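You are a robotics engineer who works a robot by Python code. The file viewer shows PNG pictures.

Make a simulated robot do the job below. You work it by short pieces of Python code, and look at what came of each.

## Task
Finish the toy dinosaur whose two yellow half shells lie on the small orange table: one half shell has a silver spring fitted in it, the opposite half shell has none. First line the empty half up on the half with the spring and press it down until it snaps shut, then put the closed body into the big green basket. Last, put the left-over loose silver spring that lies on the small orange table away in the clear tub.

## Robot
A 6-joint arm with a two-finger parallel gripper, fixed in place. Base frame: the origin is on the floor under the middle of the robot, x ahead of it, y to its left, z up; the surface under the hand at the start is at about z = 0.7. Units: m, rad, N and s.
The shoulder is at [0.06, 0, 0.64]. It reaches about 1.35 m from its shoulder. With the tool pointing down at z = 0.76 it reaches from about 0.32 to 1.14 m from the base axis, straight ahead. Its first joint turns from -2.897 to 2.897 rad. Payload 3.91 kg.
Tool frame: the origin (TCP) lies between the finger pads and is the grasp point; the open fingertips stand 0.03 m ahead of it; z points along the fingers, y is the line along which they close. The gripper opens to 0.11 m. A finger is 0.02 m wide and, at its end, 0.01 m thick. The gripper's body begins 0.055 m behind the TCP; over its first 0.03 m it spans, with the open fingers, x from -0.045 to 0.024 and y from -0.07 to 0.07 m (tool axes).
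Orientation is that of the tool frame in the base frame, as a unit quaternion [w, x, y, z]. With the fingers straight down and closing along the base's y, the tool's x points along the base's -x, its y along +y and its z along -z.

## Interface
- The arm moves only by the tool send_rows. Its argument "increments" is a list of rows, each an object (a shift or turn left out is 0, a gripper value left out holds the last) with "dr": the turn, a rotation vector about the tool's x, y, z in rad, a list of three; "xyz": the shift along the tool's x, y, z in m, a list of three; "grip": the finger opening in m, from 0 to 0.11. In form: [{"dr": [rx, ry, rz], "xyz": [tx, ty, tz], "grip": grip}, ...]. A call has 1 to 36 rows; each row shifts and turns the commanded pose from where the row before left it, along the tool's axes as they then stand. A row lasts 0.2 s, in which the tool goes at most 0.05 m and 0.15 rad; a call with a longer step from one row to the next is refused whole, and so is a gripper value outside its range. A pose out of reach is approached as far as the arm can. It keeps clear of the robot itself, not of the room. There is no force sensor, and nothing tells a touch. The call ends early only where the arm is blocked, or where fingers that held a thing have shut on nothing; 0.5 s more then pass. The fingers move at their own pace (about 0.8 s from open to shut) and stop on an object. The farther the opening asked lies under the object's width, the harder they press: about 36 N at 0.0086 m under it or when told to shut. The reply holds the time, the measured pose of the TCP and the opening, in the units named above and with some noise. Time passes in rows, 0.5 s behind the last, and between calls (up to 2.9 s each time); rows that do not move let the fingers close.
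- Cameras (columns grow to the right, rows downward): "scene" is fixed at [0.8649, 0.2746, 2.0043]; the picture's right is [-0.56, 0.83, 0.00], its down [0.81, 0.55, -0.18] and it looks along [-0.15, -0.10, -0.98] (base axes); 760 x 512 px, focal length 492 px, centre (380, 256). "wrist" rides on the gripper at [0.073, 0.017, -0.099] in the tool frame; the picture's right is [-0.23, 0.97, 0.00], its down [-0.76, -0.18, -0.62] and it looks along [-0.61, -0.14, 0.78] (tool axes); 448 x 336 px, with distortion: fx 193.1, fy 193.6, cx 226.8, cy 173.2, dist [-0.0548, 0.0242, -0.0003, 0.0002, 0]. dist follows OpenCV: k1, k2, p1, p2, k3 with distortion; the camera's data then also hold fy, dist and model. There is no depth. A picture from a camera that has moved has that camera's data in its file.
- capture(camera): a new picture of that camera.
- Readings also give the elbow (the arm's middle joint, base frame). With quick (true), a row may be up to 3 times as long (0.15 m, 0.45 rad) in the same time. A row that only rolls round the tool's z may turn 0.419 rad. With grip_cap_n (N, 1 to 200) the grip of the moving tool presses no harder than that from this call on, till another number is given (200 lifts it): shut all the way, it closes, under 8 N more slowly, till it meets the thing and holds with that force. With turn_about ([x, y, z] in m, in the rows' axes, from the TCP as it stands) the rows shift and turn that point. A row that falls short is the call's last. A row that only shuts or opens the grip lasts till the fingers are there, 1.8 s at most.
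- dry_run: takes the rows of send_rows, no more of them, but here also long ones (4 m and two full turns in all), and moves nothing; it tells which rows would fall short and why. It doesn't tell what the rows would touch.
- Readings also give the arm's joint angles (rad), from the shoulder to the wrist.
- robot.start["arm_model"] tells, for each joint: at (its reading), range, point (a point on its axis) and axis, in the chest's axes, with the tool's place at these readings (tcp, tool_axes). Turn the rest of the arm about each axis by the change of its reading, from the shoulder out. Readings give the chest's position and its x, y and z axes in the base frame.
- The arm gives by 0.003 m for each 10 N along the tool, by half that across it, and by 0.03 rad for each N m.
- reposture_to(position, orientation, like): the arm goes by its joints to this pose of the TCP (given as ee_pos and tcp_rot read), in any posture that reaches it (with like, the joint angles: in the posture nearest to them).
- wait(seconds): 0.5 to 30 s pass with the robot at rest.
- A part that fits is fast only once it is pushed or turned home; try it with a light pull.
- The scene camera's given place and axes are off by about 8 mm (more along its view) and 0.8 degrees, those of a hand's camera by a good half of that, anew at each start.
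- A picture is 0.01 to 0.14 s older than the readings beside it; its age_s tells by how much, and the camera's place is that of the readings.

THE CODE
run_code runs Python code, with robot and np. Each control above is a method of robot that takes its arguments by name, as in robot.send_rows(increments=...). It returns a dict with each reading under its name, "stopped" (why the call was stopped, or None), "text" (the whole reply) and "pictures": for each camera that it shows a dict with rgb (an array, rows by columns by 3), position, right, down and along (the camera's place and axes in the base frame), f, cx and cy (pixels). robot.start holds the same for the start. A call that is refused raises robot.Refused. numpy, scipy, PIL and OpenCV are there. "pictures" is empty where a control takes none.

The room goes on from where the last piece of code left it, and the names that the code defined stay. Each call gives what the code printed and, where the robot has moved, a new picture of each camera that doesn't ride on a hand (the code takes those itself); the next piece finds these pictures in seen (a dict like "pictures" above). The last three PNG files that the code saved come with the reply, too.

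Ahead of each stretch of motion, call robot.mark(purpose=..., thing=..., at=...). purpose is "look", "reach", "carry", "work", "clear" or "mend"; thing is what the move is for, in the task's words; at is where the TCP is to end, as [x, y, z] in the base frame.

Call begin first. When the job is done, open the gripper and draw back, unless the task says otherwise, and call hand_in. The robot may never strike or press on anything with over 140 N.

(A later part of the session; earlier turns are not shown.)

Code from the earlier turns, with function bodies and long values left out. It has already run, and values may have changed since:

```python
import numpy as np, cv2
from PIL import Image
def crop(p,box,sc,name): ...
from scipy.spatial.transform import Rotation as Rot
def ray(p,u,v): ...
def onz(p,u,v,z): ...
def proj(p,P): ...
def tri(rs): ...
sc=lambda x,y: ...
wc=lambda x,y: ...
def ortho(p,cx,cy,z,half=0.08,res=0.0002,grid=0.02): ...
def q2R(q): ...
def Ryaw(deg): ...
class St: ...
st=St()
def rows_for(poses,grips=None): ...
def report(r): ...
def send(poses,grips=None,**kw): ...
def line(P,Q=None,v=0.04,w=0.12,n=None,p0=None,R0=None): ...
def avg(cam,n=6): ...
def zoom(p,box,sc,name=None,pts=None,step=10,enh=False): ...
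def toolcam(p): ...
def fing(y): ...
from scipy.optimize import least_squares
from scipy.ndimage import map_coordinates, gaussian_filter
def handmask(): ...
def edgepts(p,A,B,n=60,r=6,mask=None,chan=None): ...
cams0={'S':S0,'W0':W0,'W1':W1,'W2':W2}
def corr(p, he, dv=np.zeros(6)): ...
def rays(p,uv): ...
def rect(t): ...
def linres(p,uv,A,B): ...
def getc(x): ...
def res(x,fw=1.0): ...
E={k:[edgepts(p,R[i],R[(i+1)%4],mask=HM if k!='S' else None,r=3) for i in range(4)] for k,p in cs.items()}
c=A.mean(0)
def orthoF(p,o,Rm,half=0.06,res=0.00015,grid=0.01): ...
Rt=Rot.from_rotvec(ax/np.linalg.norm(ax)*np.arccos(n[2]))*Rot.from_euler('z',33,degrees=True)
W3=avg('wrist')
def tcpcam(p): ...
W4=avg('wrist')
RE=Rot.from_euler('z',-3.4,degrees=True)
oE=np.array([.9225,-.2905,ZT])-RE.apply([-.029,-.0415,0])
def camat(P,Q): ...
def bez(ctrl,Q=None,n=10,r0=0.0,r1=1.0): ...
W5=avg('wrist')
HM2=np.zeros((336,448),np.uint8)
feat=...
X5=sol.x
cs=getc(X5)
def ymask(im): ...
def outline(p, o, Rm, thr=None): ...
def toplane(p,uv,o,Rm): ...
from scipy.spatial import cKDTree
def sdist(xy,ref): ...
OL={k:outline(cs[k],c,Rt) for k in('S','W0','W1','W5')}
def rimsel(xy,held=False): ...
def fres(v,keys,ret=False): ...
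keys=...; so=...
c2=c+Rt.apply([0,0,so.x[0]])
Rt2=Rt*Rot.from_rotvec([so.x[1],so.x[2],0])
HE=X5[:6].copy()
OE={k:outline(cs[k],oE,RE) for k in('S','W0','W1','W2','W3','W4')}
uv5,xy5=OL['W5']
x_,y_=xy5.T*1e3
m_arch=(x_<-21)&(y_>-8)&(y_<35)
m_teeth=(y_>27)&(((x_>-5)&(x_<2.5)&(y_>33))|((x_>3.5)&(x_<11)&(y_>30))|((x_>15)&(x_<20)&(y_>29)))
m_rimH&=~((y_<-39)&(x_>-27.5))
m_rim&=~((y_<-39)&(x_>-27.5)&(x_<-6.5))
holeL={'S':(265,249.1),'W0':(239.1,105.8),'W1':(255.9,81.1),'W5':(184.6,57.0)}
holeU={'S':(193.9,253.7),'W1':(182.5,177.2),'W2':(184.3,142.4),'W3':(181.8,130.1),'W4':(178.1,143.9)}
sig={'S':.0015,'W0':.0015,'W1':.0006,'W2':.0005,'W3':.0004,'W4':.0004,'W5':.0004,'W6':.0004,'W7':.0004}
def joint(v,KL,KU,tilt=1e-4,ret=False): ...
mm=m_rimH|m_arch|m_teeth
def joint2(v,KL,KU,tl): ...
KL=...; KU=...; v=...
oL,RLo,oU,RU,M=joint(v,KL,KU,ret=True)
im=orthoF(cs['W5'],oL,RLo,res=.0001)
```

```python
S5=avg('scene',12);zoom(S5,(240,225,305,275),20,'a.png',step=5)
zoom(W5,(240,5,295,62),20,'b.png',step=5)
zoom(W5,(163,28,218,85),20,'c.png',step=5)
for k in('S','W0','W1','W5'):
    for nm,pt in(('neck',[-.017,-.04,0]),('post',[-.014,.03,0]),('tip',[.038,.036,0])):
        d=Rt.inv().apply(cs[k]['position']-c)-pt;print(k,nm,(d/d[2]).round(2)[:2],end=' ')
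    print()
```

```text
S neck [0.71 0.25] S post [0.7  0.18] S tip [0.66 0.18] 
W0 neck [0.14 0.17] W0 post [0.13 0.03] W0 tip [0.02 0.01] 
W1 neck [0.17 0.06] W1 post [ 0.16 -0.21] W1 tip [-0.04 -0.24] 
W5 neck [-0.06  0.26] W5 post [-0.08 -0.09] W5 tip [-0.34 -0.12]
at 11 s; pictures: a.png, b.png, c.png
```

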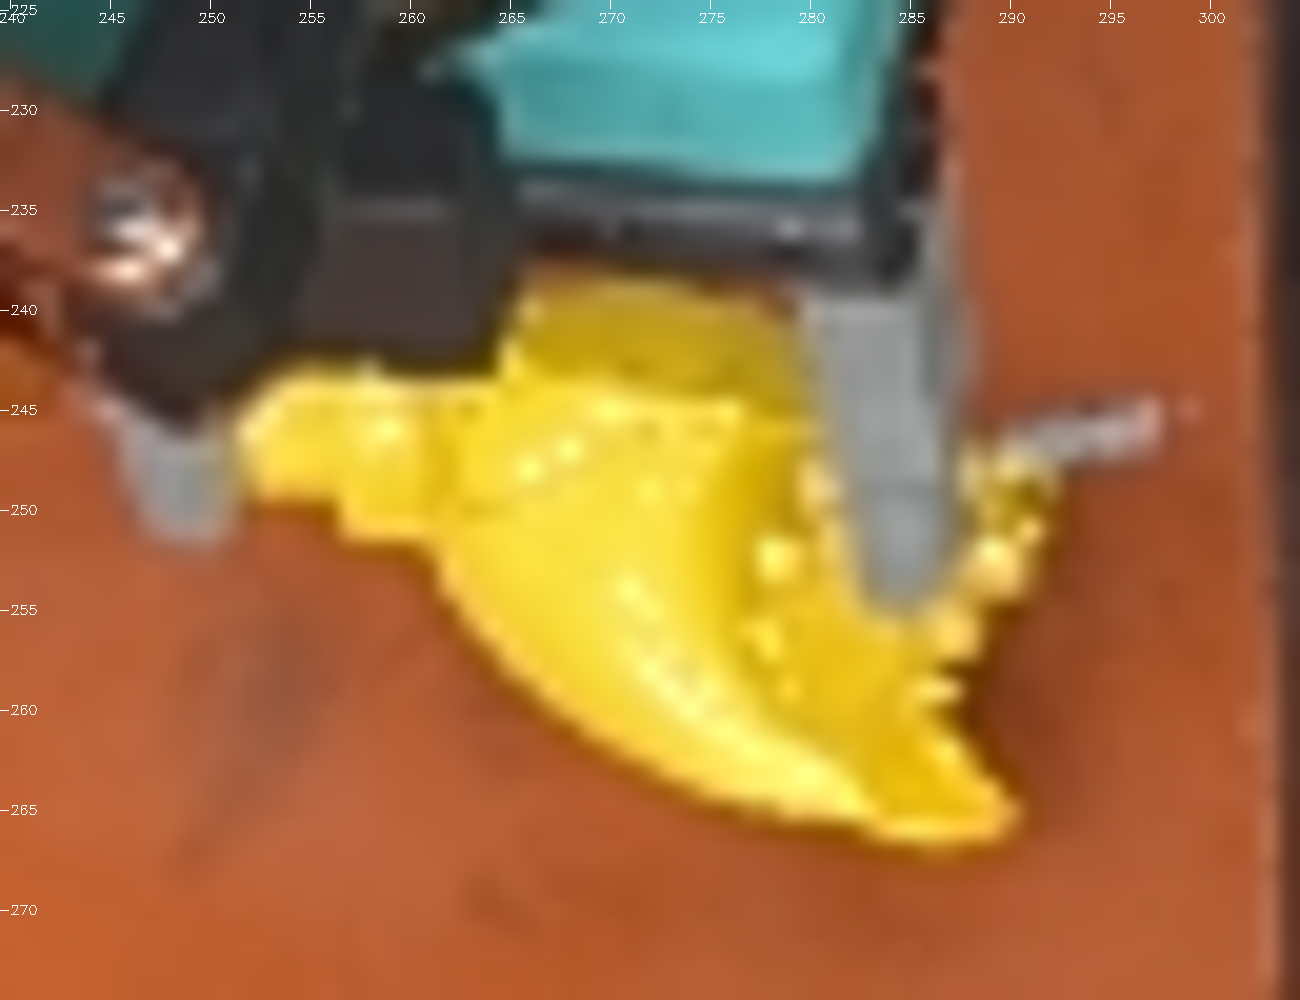

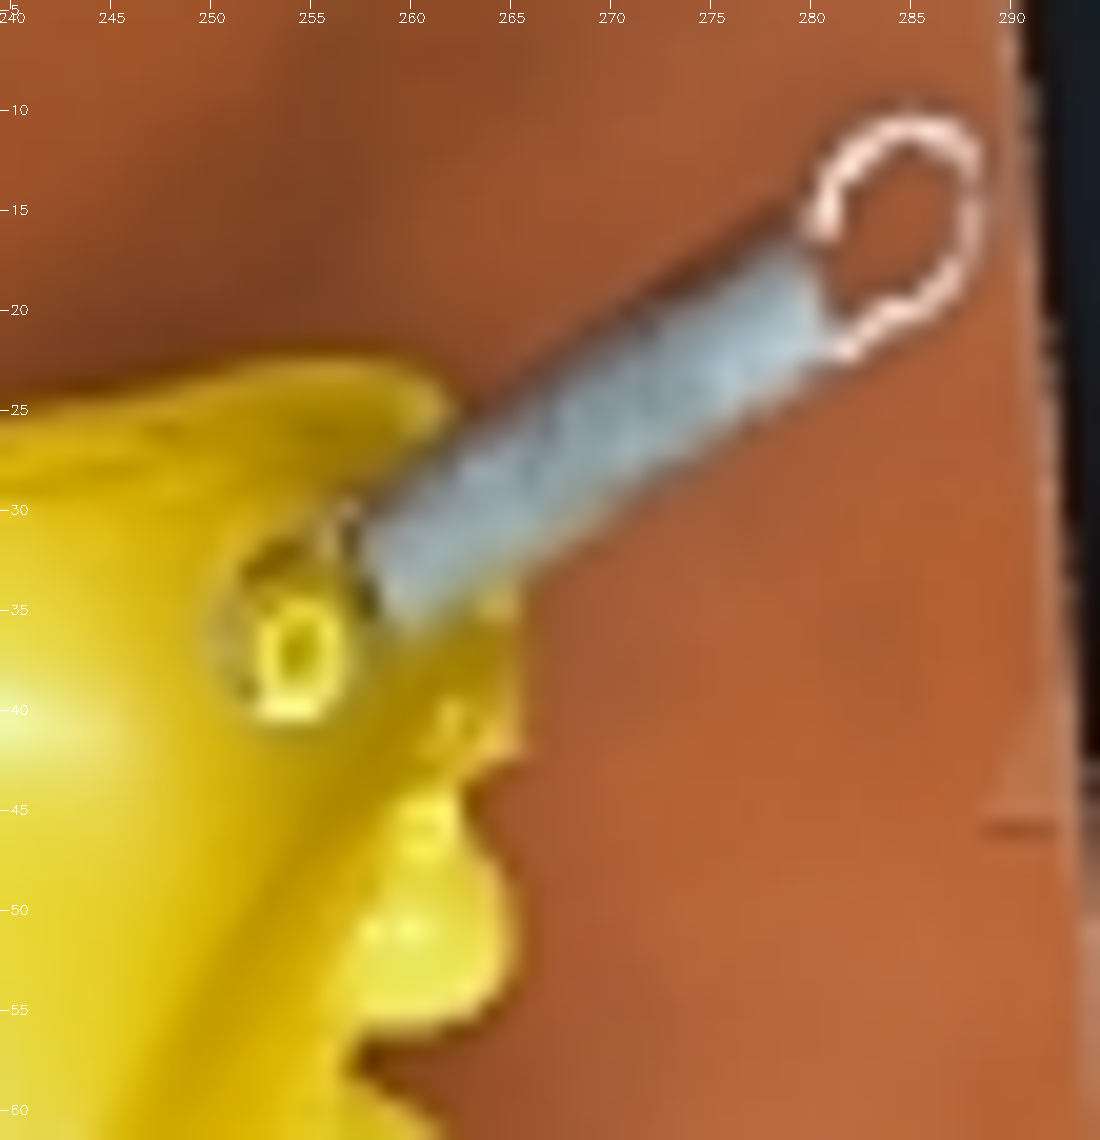

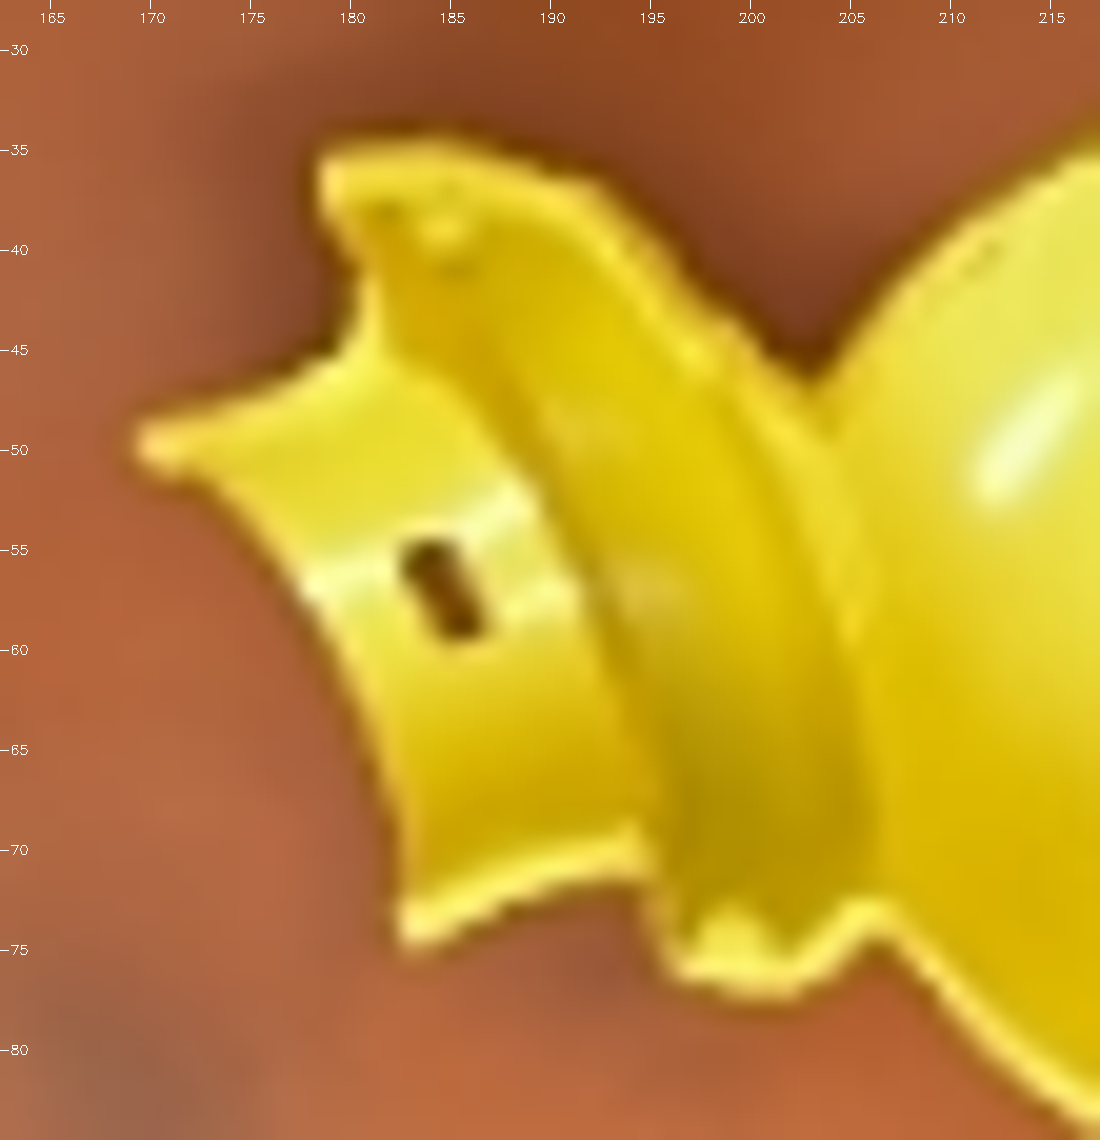

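```python
for nm,a,b in(('loop',(316.0,3.9),(284.5,15.5)),('coilO',(313.6,7.7),(279.6,19.3)),('coilI',(302.2,28.3),(258.6,33.2)),('post',(299.9,31.9),(254.4,37.3))):
    Xp,e=tri([(cs[k]['position'],rays(cs[k],u)[0]) for k,u in(('W1',a),('W5',b))]);print(nm,(Rt.inv().apply(Xp-c)*1e3).round(1),np.round(e,4))
p4,R4=tcpcam(W4)
def back_to_table(cam,Wk):
    # the camera as it would stand if the held half were still at its pick-up pose
    pk,Rk=tcpcam(Wk);D=R4*Rk.inv();q=dict(cam);q['position']=p4+D.apply(cam['position']-pk)
    for k in('right','down','along'): q[k]=D.apply(cam[k])
    return q
cs['S5']=back_to_table(corr(S5,X5[6:12]),W5);OE['S5']=outline(cs['S5'],oE,RE);sig['S5']=.0015
T_=[(x_>-4.5)&(x_<2.5)&(y_>33),(x_>3.5)&(x_<11)&(y_>30.5),(x_>15)&(x_<20)&(y_>29)]
m_far=m_rim&(x_>-8)&(y_<27)
m_rimS=m_rim.copy()
def model(v):
    o=c+Rt.apply([0,0,v[0]]);Rm=Rt*Rot.from_rotvec([v[1],v[2],0])
    oU=oE+np.array([v[3],v[4],v[17]]);RU=RE*Rot.from_rotvec([v[15],v[16],v[5]])
    z=np.zeros(len(uv5));z[m_arch]=np.polyval(v[6:11],(y_[m_arch]-13)/22)
    for t_,a in zip(T_,v[[11,18,19]]): z[t_]=a
    d=Rm.inv().apply(rays(cs['W5'],uv5));e=Rm.inv().apply(cs['W5']['position']-o);M=e+d*((z-e[2])/d[:,2])[:,None]
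    return o,Rm,oU,RU,M
def joint3(v,KL,KU,tilt,wt,ret=False):
    o,Rm,oU,RU,M=model(v)
    h=v[12:15];out=[v[15:17]/tilt,v[17:18]/.002,v[20:21]/.0005,(toplane(cs['W5'],proj(cs['W5'],o+Rm.apply(h)),c,Rt)-toplane(cs['W5'],holeL['W5'],c,Rt))[0]/.0002];j=21
    W=np.ones(len(M));W[m_arch]=wt[0];W[T_[0]|T_[1]|T_[2]]=wt[1]
    for low,keys in((1,KL),(0,KU)):
        for k in keys:
            sh=v[j:j+2];inf=v[j+2];j+=3
            m=(m_rim if low else m_rimH)|m_arch|T_[0]|T_[1]|T_[2]
            if k=='S5': m=m_far
            if k in VIS: m=m&VIS[k]
            f=(lambda A:o+Rm.apply(A)) if low else (lambda A:oU+RU.apply(A*[1,1,-1]))
            fr=(c,Rt) if low else (oE,RE);ref=(OL if low else OE)[k][1]
            sg=sig[k]*(1.6 if (k=='W1' and not low) else 1)
            dd=fr[1].inv().apply(cs[k]['position']-fr[0]);tx=dd[0]/dd[2]*(1 if low else -1)
            ee=sdist(toplane(cs[k],proj(cs[k],f(M[m])),*fr)+sh,ref)-inf-v[20]*m_arch[m]*(tx+.15)
            out+=[ee/sg*W[m]*.5,sh/.0006,[inf/{'S':.0005,'S5':.0005,'W0':.0003,'W1':.0001}.get(k,.00004)]]
            H=holeL if low else holeU
            if k in H: out.append((toplane(cs[k],proj(cs[k],f(h)),*fr)+sh-toplane(cs[k],H[k],*fr))[0]/(sg*.5))
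            if ret: print(low,k,round(ee.std()*1e3,2),(sh*1e3).round(2),round(inf*1e3,2))
    return np.concatenate(out)
VIS={}
def fit(KL,KU,tl,wt,ret=False):
    v0=np.zeros(21+3*len(KL+KU));v0[:3]=[.001,.12,.14];v0[6:11]=[0,0,.008,.004,-.018];v0[12:15]=[-.018,-.033,-.01];v0[[11,18,19]]=-.004
    xs=np.full(len(v0),.001);xs[[1,2,5,15,16]]=.02
    sj=least_squares(joint3,v0,args=(KL,KU,tl,wt),x_scale=xs,loss='soft_l1',max_nfev=25);v=sj.x
    print(round(sj.cost),'z',(v[0]*1e3).round(1),'tilt',np.degrees(v[1:3]).round(1),'U',(v[[3,4,17]]*1e3).round(1),np.degrees(v[[15,16,5]]).round(1),'arch',(np.polyval(v[6:11],[-1,0,1])*1e3).round(1),'teeth',(v[[11,18,19]]*1e3).round(1),'hole',(v[12:15]*1e3).round(1),(v[20]*1e3).round(2))
    if ret: joint3(v,KL,KU,tl,wt,True)
    return v
KL=['S','W0','W1'];KU=['S','S5','W0','W1','W2','W3','W4']
for wt in((.05,.05),(.5,1)):
    for tl in(1e-4,.1): v=fit(KL,KU,tl,wt,tl==.1 and wt[1]==1)
```

```text
loop [-20.7  55.7   8.3] [0.0002 0.0002]
coilO [-19.6  51.4  11. ] [0. 0.]
coilI [-15.6  34.6   6.4] [0.0001 0.0001]
post [-14.3  30.3  10.2] [0. 0.]
107 z 1.6 tilt [14.  16.1] U [-2.4 -0.2  2.4] [-0.  -0.   1.6] arch [-13.3 -16.1 -10. ] teeth [-6.9 -5.6 -3.5] hole [-15.7 -35.3  -5.9] 0.01
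75 z 0.6 tilt [8.2 9.7] U [-2.  -0.5  1.1] [-7.6 -8.5  1.7] arch [-20.3 -26.2 -16.2] teeth [-10.2  -8.   -5.3] hole [-16.1 -35.   -8.1] 0.0
208 z -0.2 tilt [12.9 13.6] U [-2.2  0.3  2. ] [-0.  -0.   1.2] arch [-13.6 -16.1  -8.6] teeth [-6.1 -5.  -3.3] hole [-15.8 -35.7  -6.3] 0.34
107 z 0.5 tilt [ 9.7 11.1] U [-2.  -0.   1.7] [-6.  -5.6  1.2] arch [-17.4 -21.9 -12.8] teeth [-8.7 -6.9 -4.6] hole [-16.3 -35.2  -7.5] 0.04
1 S 0.78 [-1.09 -0.99] -0.03
1 W0 0.37 [-0.03 -0.2 ] -0.04
1 W1 0.24 [-0.6   0.31] 0.24
0 S 0.43 [-0.27  0.37] 0.39
0 S5 0.57 [1.98 0.76] -0.33
0 W0 0.79 [-0.14 -0.34] -0.47
0 W1 0.62 [-0.23 -0.37] -0.64
0 W2 0.26 [-0.27 -0.38] -0.0
0 W3 0.24 [-0.61  0.2 ] 0.01
0 W4 0.3 [ 0.46 -0.06] -0.04
at 11 s; pictures: none, as the robot has not moved
```

```python
oL,RLo,oU,RU,M=model(v);MW=oL+RLo.apply(M[::4])
cand=[(st.p+Rt.apply(d),st.R) for d in([-.02,.10,-.01],[-.01,.11,-.025])]
print([k[0] for k in cand])
for k in cand:
    d=Rt.inv().apply(camat(*k)['position']-c);print(d/d[2])
zoom(W5,(0,0,448,336),3,'a.png',pts=[proj(camat(*k),MW) for k in cand],step=50)
```

```text
[array([ 0.74186042, -0.02499081,  0.80810393]), array([ 0.74959899, -0.00876956,  0.79800514])]
[-0.25976787  0.59723706  1.        ]
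[-0.22455011  0.70662999  1.        ]
at 11 s; pictures: a.png
```

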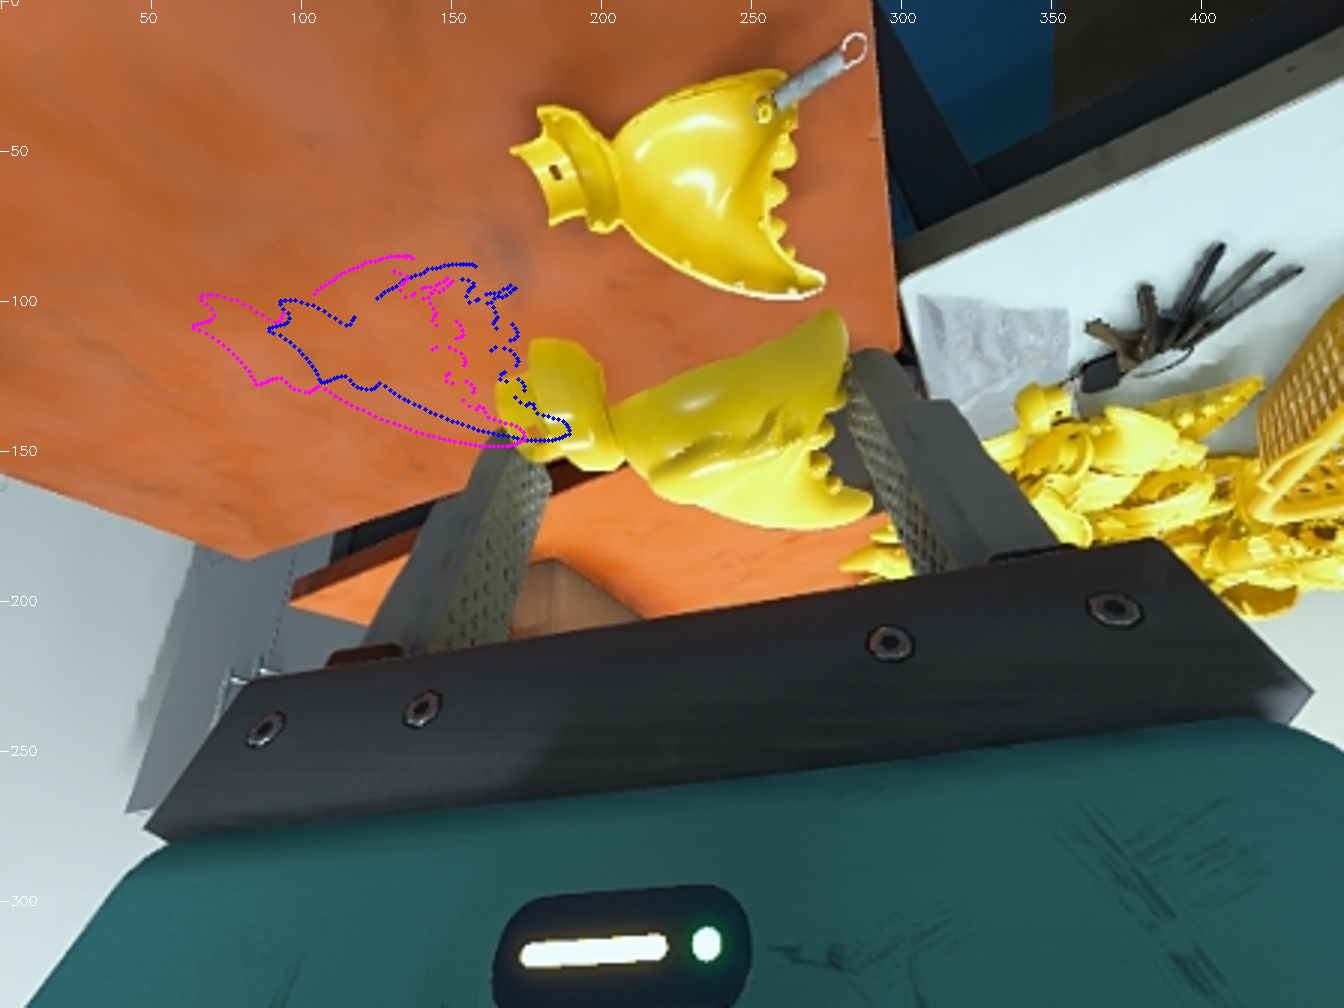

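```python
tg=st.p+Rt.apply([.005,.115,-.025])
robot.mark(purpose='look',thing='half shell with the spring',at=tg.round(3).tolist())
r=send(line(tg,n=5))
W6=avg('wrist');S6=avg('scene',12);cs['W6']=corr(W6,HE)
print(tcpcam(W6)[0]-st.p)
zoom(W6,(40,50,180,150),10,'a.png');zoom(S6,(255,225,335,275),18,'b.png',step=5)
Image.fromarray(np.hstack([orthoF(cs[k],oL,RLo) for k in('W5','W6')])).save('c.png')
```

```text
t 12.3 pos [0.7581, 0.0026, 0.8058] err mm [-0.2 -0.4  1.9] rot err [ 0.0009 -0.0009  0.0008] open 0.0787 stopped None
[-0.00040499  0.00023088  0.00146211]
at 12 s; pictures: scene, a.png, b.png, c.png
```

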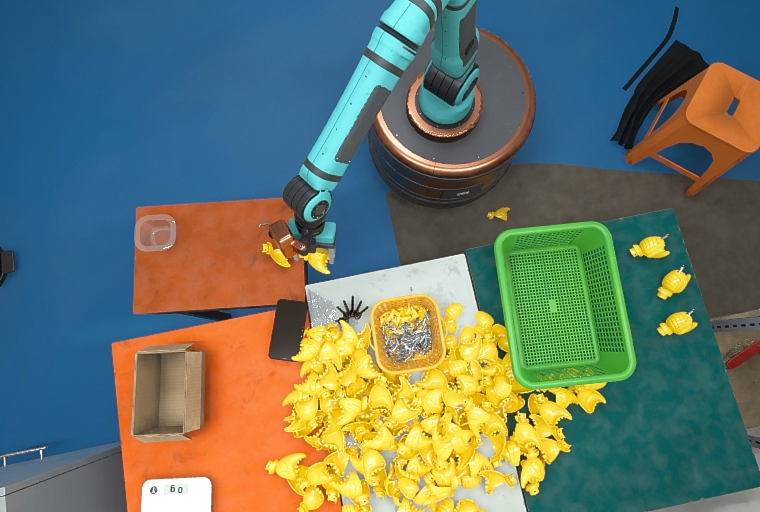

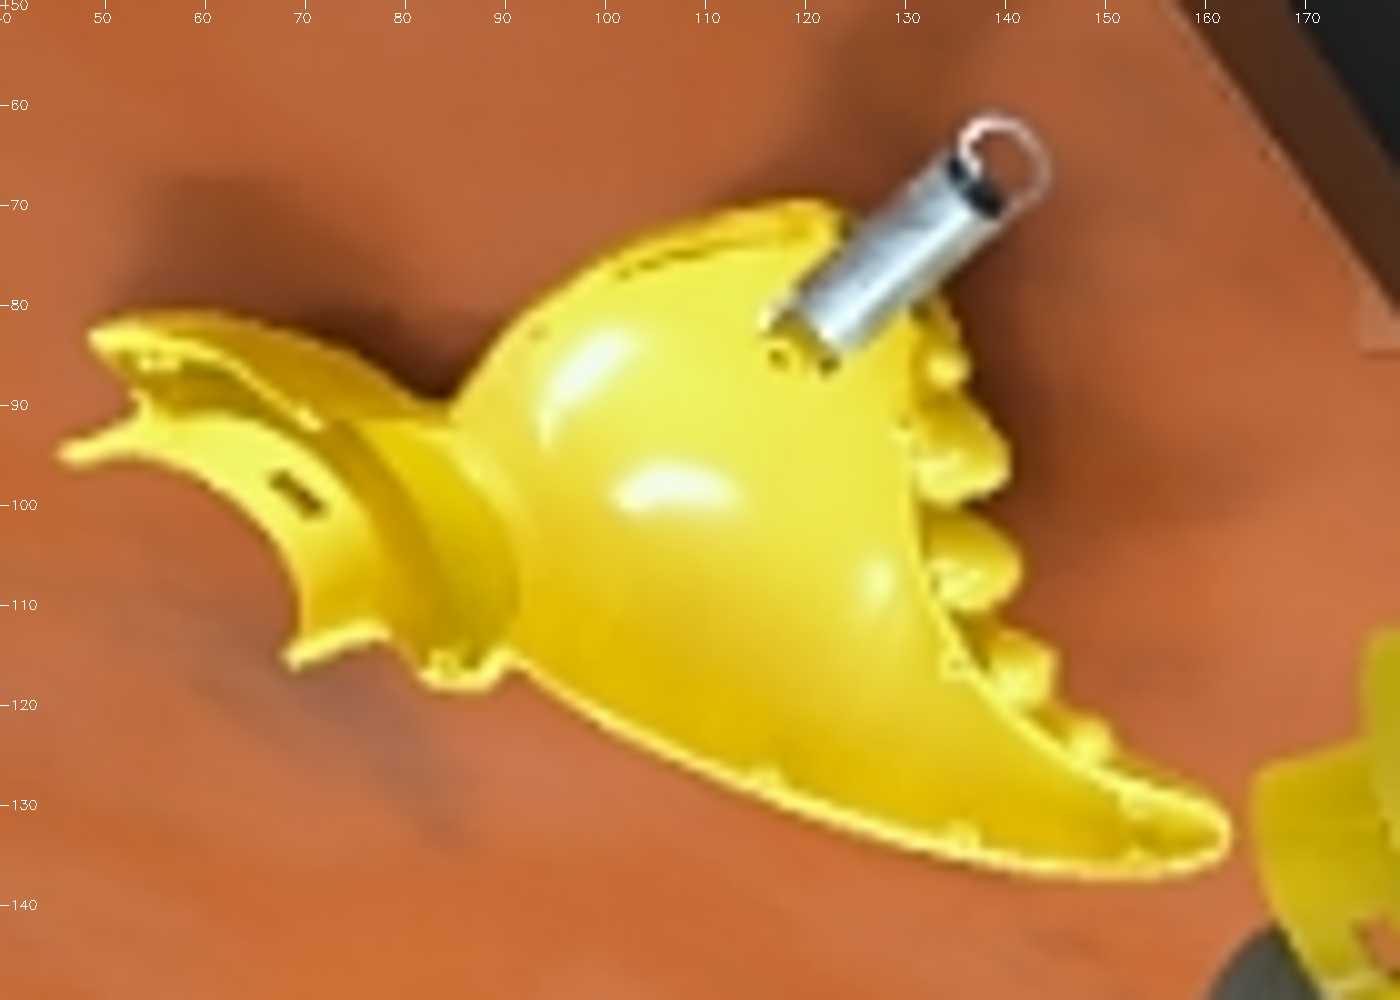

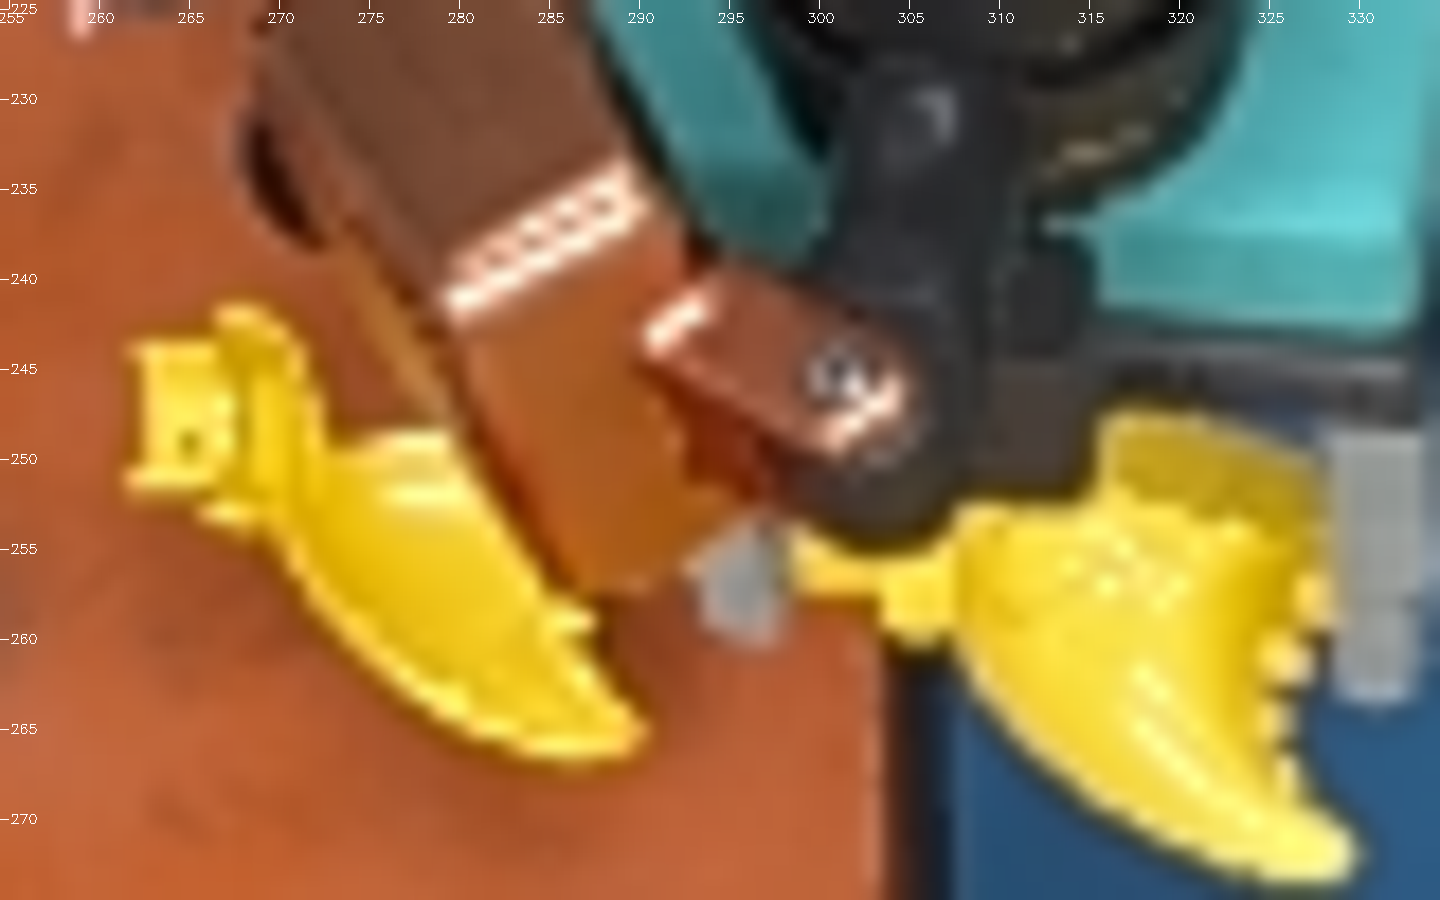

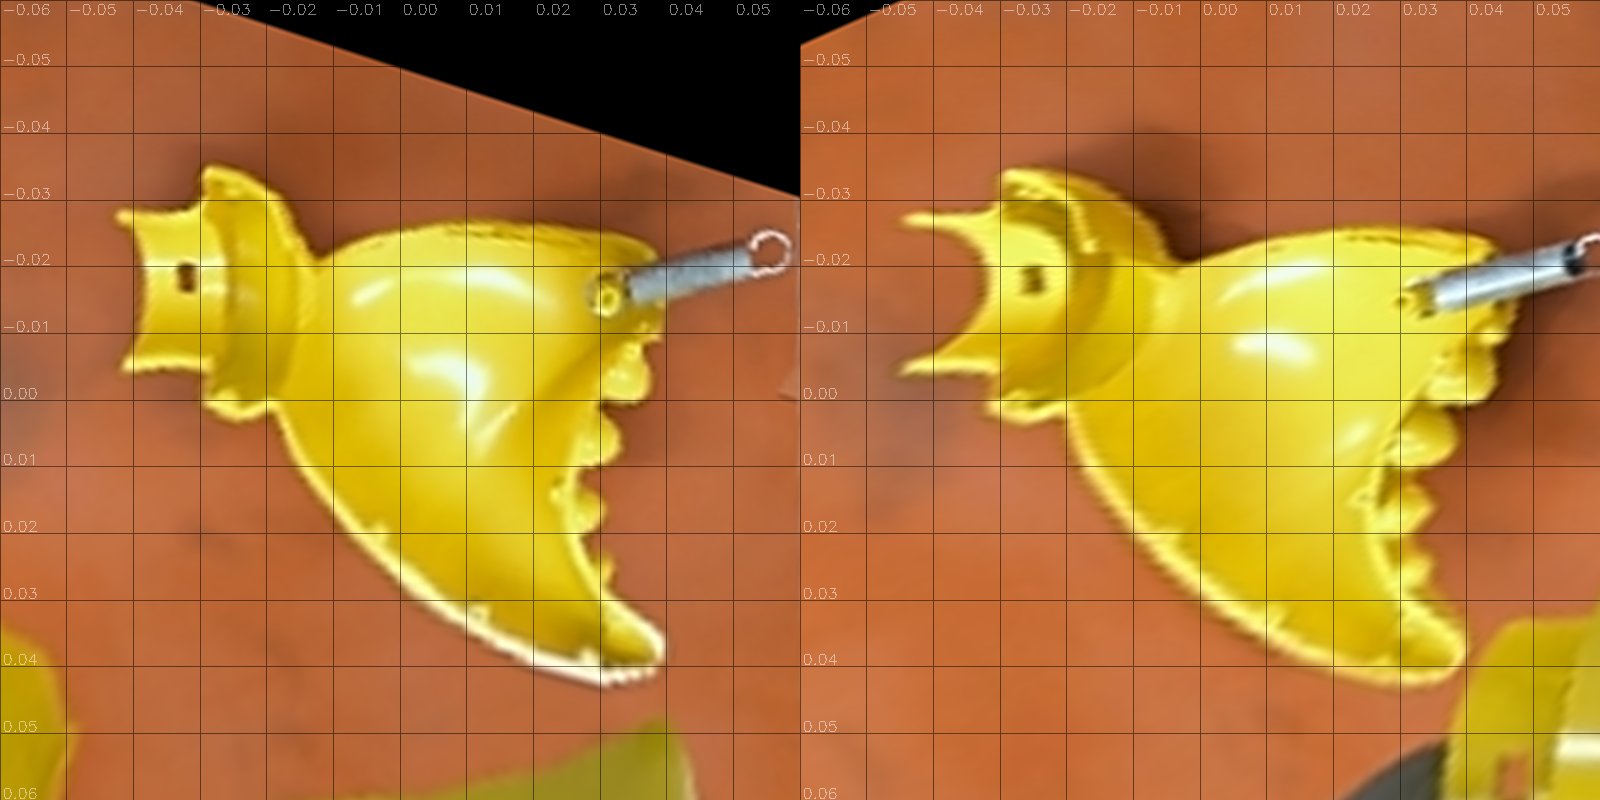

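```python
cams0['W6']=W6
R=rect(X5[12:18]);E['W6']=[edgepts(cs['W6'],R[i],R[(i+1)%4],mask=HM2,r=3) for i in range(4)]
F={'holeS':((255.9,81.1),(184.6,57.0),(69.2,99.0)),'post':((299.9,31.9),(254.4,37.3),(117.7,84.9)),'pin1':((296.1,81.7),(228.2,87.4),(115.8,126.9)),'pin2':((313.7,79.4),(245.9,94.4),(135.7,132.8)),'pin3':((330.4,72.4),(263.5,96.6),(153.3,135.0)),'pin4':((312.5,59.2),(253.3,74.2),(135.2,116.0)),
'pin5':((330,65),(266,90.8),(153,130)),'pinA':((251.3,66.2),(184.7,38.8),(54.8,85.3)),'pinB':((269.3,85.0),(199.0,74.8),(84.2,116.2)),'nA':((244.4,79.4),(169.6,49.8),(45.6,95)),'nB':((258.2,92.2),(183,74.8),(68.5,115.8)),'cA':((247,67),(178.6,35.7),(48.5,83)),
'loop':((316.0,3.9),(284.5,15.5),(139.8,65.8)),'coilO':((313.6,7.7),(279.6,19.3),(136.8,68.3)),'t2':((311,40),(260.5,51),(135.5,95)),'t3':((312.7,50),(257.8,63.5),(136.5,106.5)),'t4':((317.5,58.7),(258,75.5),(141.5,116.7))}
for n_,us in F.items():
    if n_ not in('t2','t3','t4'): feat[n_]=dict(zip(('W1','W5','W6'),us))
keep={k:cs[k] for k in cs}
sol=least_squares(res,np.r_[X5,np.zeros(6)],x_scale=.001);X6=sol.x;cs.update(getc(X6));print(sol.cost,np.round(X6[:18],4),np.round(X6[18:].reshape(-1,6),4))
HE=X6[:6].copy();cs['W3']=corr(W3,HE);cs['W4']=corr(W4,HE)
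Q={}
for n_,us in F.items():
    Q[n_],e=tri([(cs[k]['position'],rays(cs[k],u)[0]) for k,u in zip(('W1','W5','W6'),us)]);print(n_,(RLo.inv().apply(Q[n_]-oL)*1e3).round(1),np.round(np.array(e)*1e3,1))
A=Rt.inv().apply(np.array([Q[k] for k in Q if k.startswith('pin')])-c);co=np.linalg.lstsq(np.c_[np.ones(len(A)),A[:,:2]],A[:,2],rcond=None)[0]
print('pins plane z',co[0],'rx,ry',np.degrees(np.arctan([co[2],-co[1]])),((np.c_[np.ones(len(A)),A[:,:2]]@co-A[:,2])*1e3).round(1))
cs['S5']=back_to_table(corr(S5,X6[6:12]),W5);cs['S6']=back_to_table(corr(S6,X6[6:12]),W6);sig['S6']=.0015
Image.fromarray(np.hstack([orthoF(cs['S'],oL,RLo),orthoF(cs['S6'],oU,RU)])).save('a.png')
Image.fromarray(np.hstack([orthoF(cs['W4'],oE,RE),orthoF(cs['S6'],oE,RE)])).save('b.png')
```

```text
31.563945813783423 [-1.200e-03  2.300e-03  2.200e-03 -1.000e-03 -1.100e-03 -1.300e-03
  4.500e-03 -1.200e-03 -8.000e-04  6.000e-04 -4.400e-03  6.400e-03
  6.391e-01 -1.411e-01 -9.180e-01  4.600e-01  2.966e-01  6.971e-01] [[ 0.0001  0.0001 -0.0001  0.0008  0.0002  0.0008]
 [ 0.0002 -0.0001  0.0001 -0.0004 -0.0004 -0.0003]
 [-0.     -0.0001  0.0001 -0.0004  0.0001 -0.0003]
 [ 0.      0.0001 -0.0001  0.0001  0.0001 -0.0001]
 [-0.0002  0.     -0.     -0.0003 -0.0001 -0.    ]]
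holeS [-16.2 -35.4  -8.1] [0.2 0.2 0. ]
post [-15.1  31.2   0.3] [0.2 0.1 0.2]
pin1 [18.7 -2.6  2.2] [0.2 0.1 0.2]
pin2 [31.3 11.8  1. ] [0.2 0.  0.2]
pin3 [38.8 28.1  0.3] [0.1 0.2 0.1]
pin4 [14.7 23.6 -1.1] [0.2 0.3 0.3]
pin5 [32.7 32.   0.8] [0.3 0.2 0.3]
pinA [-31.6 -25.1   0.2] [0.2 0.2 0.1]
pinB [ -0.9 -25.5   2. ] [0.4 0.2 0.3]
nA [-28.2 -41.2   2.2] [0.1 0.2 0.1]
nB [ -5.6 -40.3   2.9] [0.2 0.2 0.3]
cA [-34.9 -29.2  -0.2] [0.2 0.1 0.2]
loop [-20.8  55.8  -5.5] [0.2 0.3 0.1]
coilO [-19.9  52.3  -5. ] [0.2 0.2 0.1]
t2 [-0.6 33.8 -7.4] [0.6 0.6 0.1]
t3 [ 8.  29.3 -4.4] [0.3 0.4 0.2]
t4 [18.4 27.3 -3.5] [0.3 0.4 0.2]
pins plane z 0.0008167764852141977 rx,ry [5.43731638 7.38558705] [-0.5  0.4  0.3  0.5 -0.8 -0.1  0.2]
at 12 s; pictures: a.png, b.png
```

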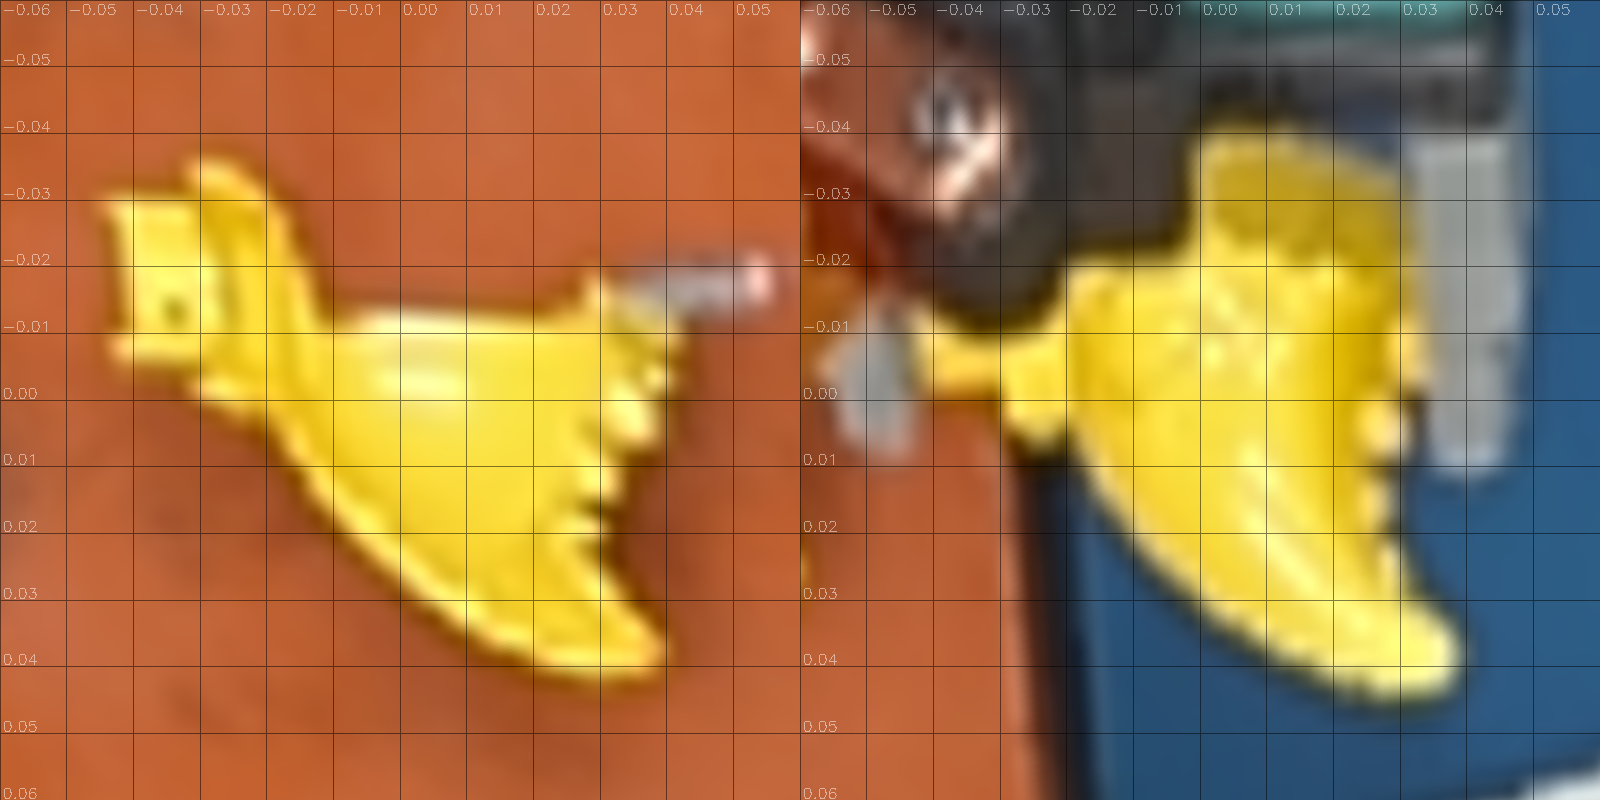

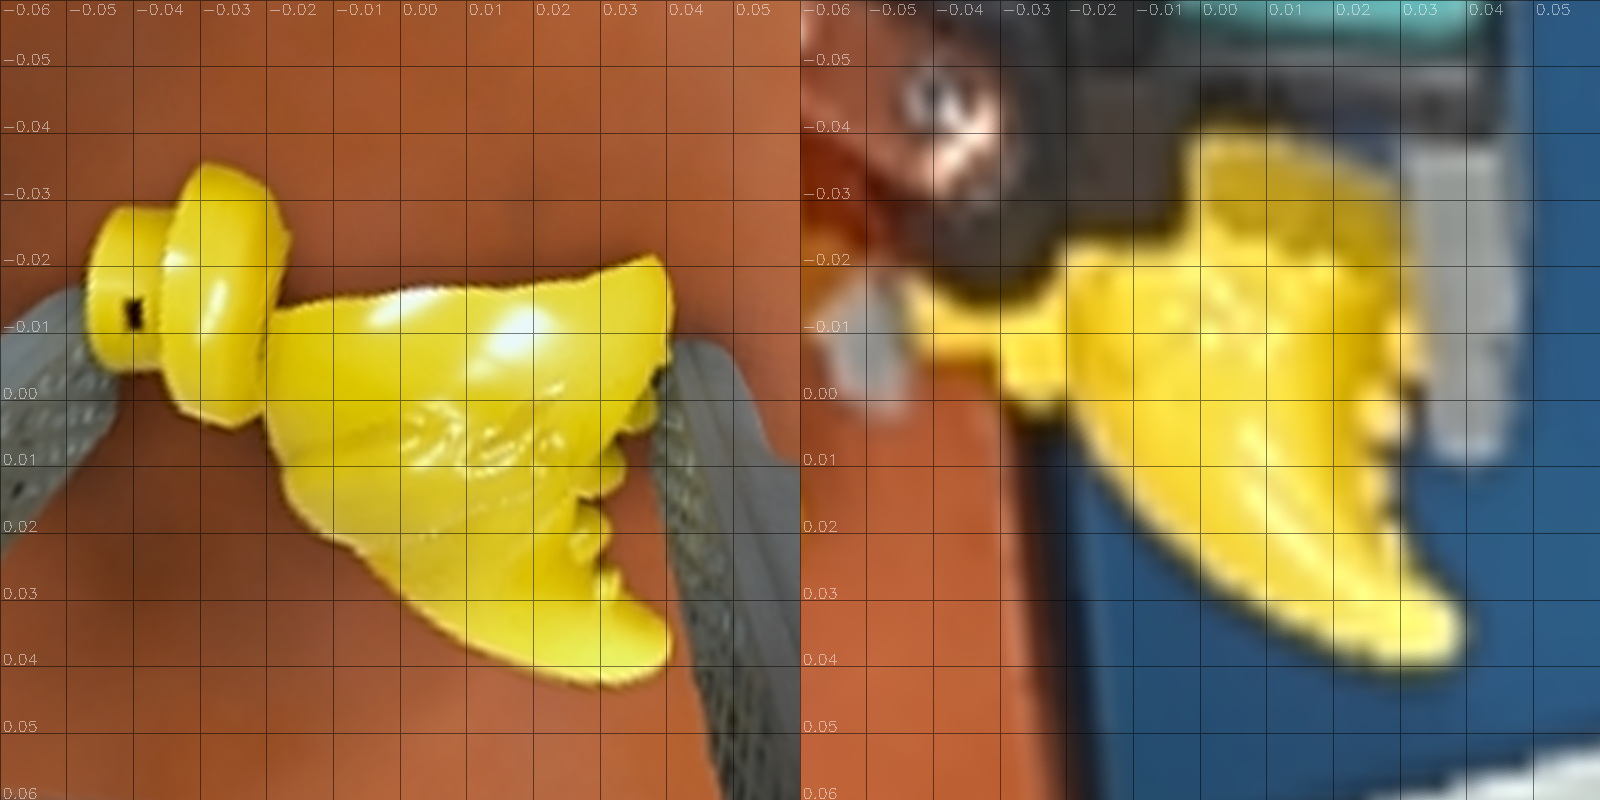

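```python
A=Rt.inv().apply(np.array([Q[k] for k in Q if k.startswith('pin') or k in('nA','nB','cA','loop','coilO')])-c);co=np.linalg.lstsq(np.c_[np.ones(len(A)),A[:,:2]],A[:,2],rcond=None)[0]
print(co[0],np.degrees(np.arctan([co[2],-co[1]])),((np.c_[np.ones(len(A)),A[:,:2]]@co-A[:,2])*1e3).round(1))
vL=np.array([co[0],np.arctan(co[2]),np.arctan(-co[1])])
oL=c+Rt.apply([0,0,vL[0]]);RLo=Rt*Rot.from_rotvec([vL[1],vL[2],0])
for k in OL: OL[k]=(OL[k][0],toplane(cs[k],OL[k][0],c,Rt))
for k in OE: OE[k]=(OE[k][0],toplane(cs[k],OE[k][0],oE,RE))
OE['S6']=outline(cs['S6'],oE,RE)
ML=np.c_[toplane(cs['W5'],uv5,oL,RLo),np.zeros(len(uv5))]
hL=RLo.inv().apply(Q['holeS']-oL);print(hL)
oU=oE+[0,0,.002];RU=RE
im=orthoF(cs['W5'],oL,RLo,res=.0001)
for k,col in zip(('S','W4','S6'),[(0,0,255),(0,0,0),(0,160,0)]):
    for x,y in toplane(cs[k],OE[k][0],oU,RU): cv2.circle(im,(int((y+.06)/.0001),int((x+.06)/.0001)),1,col,-1)
Image.fromarray(im).save('b.png')
Image.fromarray(np.hstack([orthoF(cs[k],oL,RLo) for k in('W5','W6')])).save('c.png')
Image.fromarray(np.hstack([orthoF(cs['S'],oL,RLo),orthoF(cs['W4'],oU,RU)])).save('a.png')
```

```text
0.0008116388174577512 [5.3307782  7.31812549] [-0.5  0.4  0.3  0.5 -0.9 -0.1  0.2 -0.6  0.2  0.4  0.1 -0.1]
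[-0.01671574 -0.03476921 -0.00999315]
at 12 s; pictures: b.png, c.png, a.png
```

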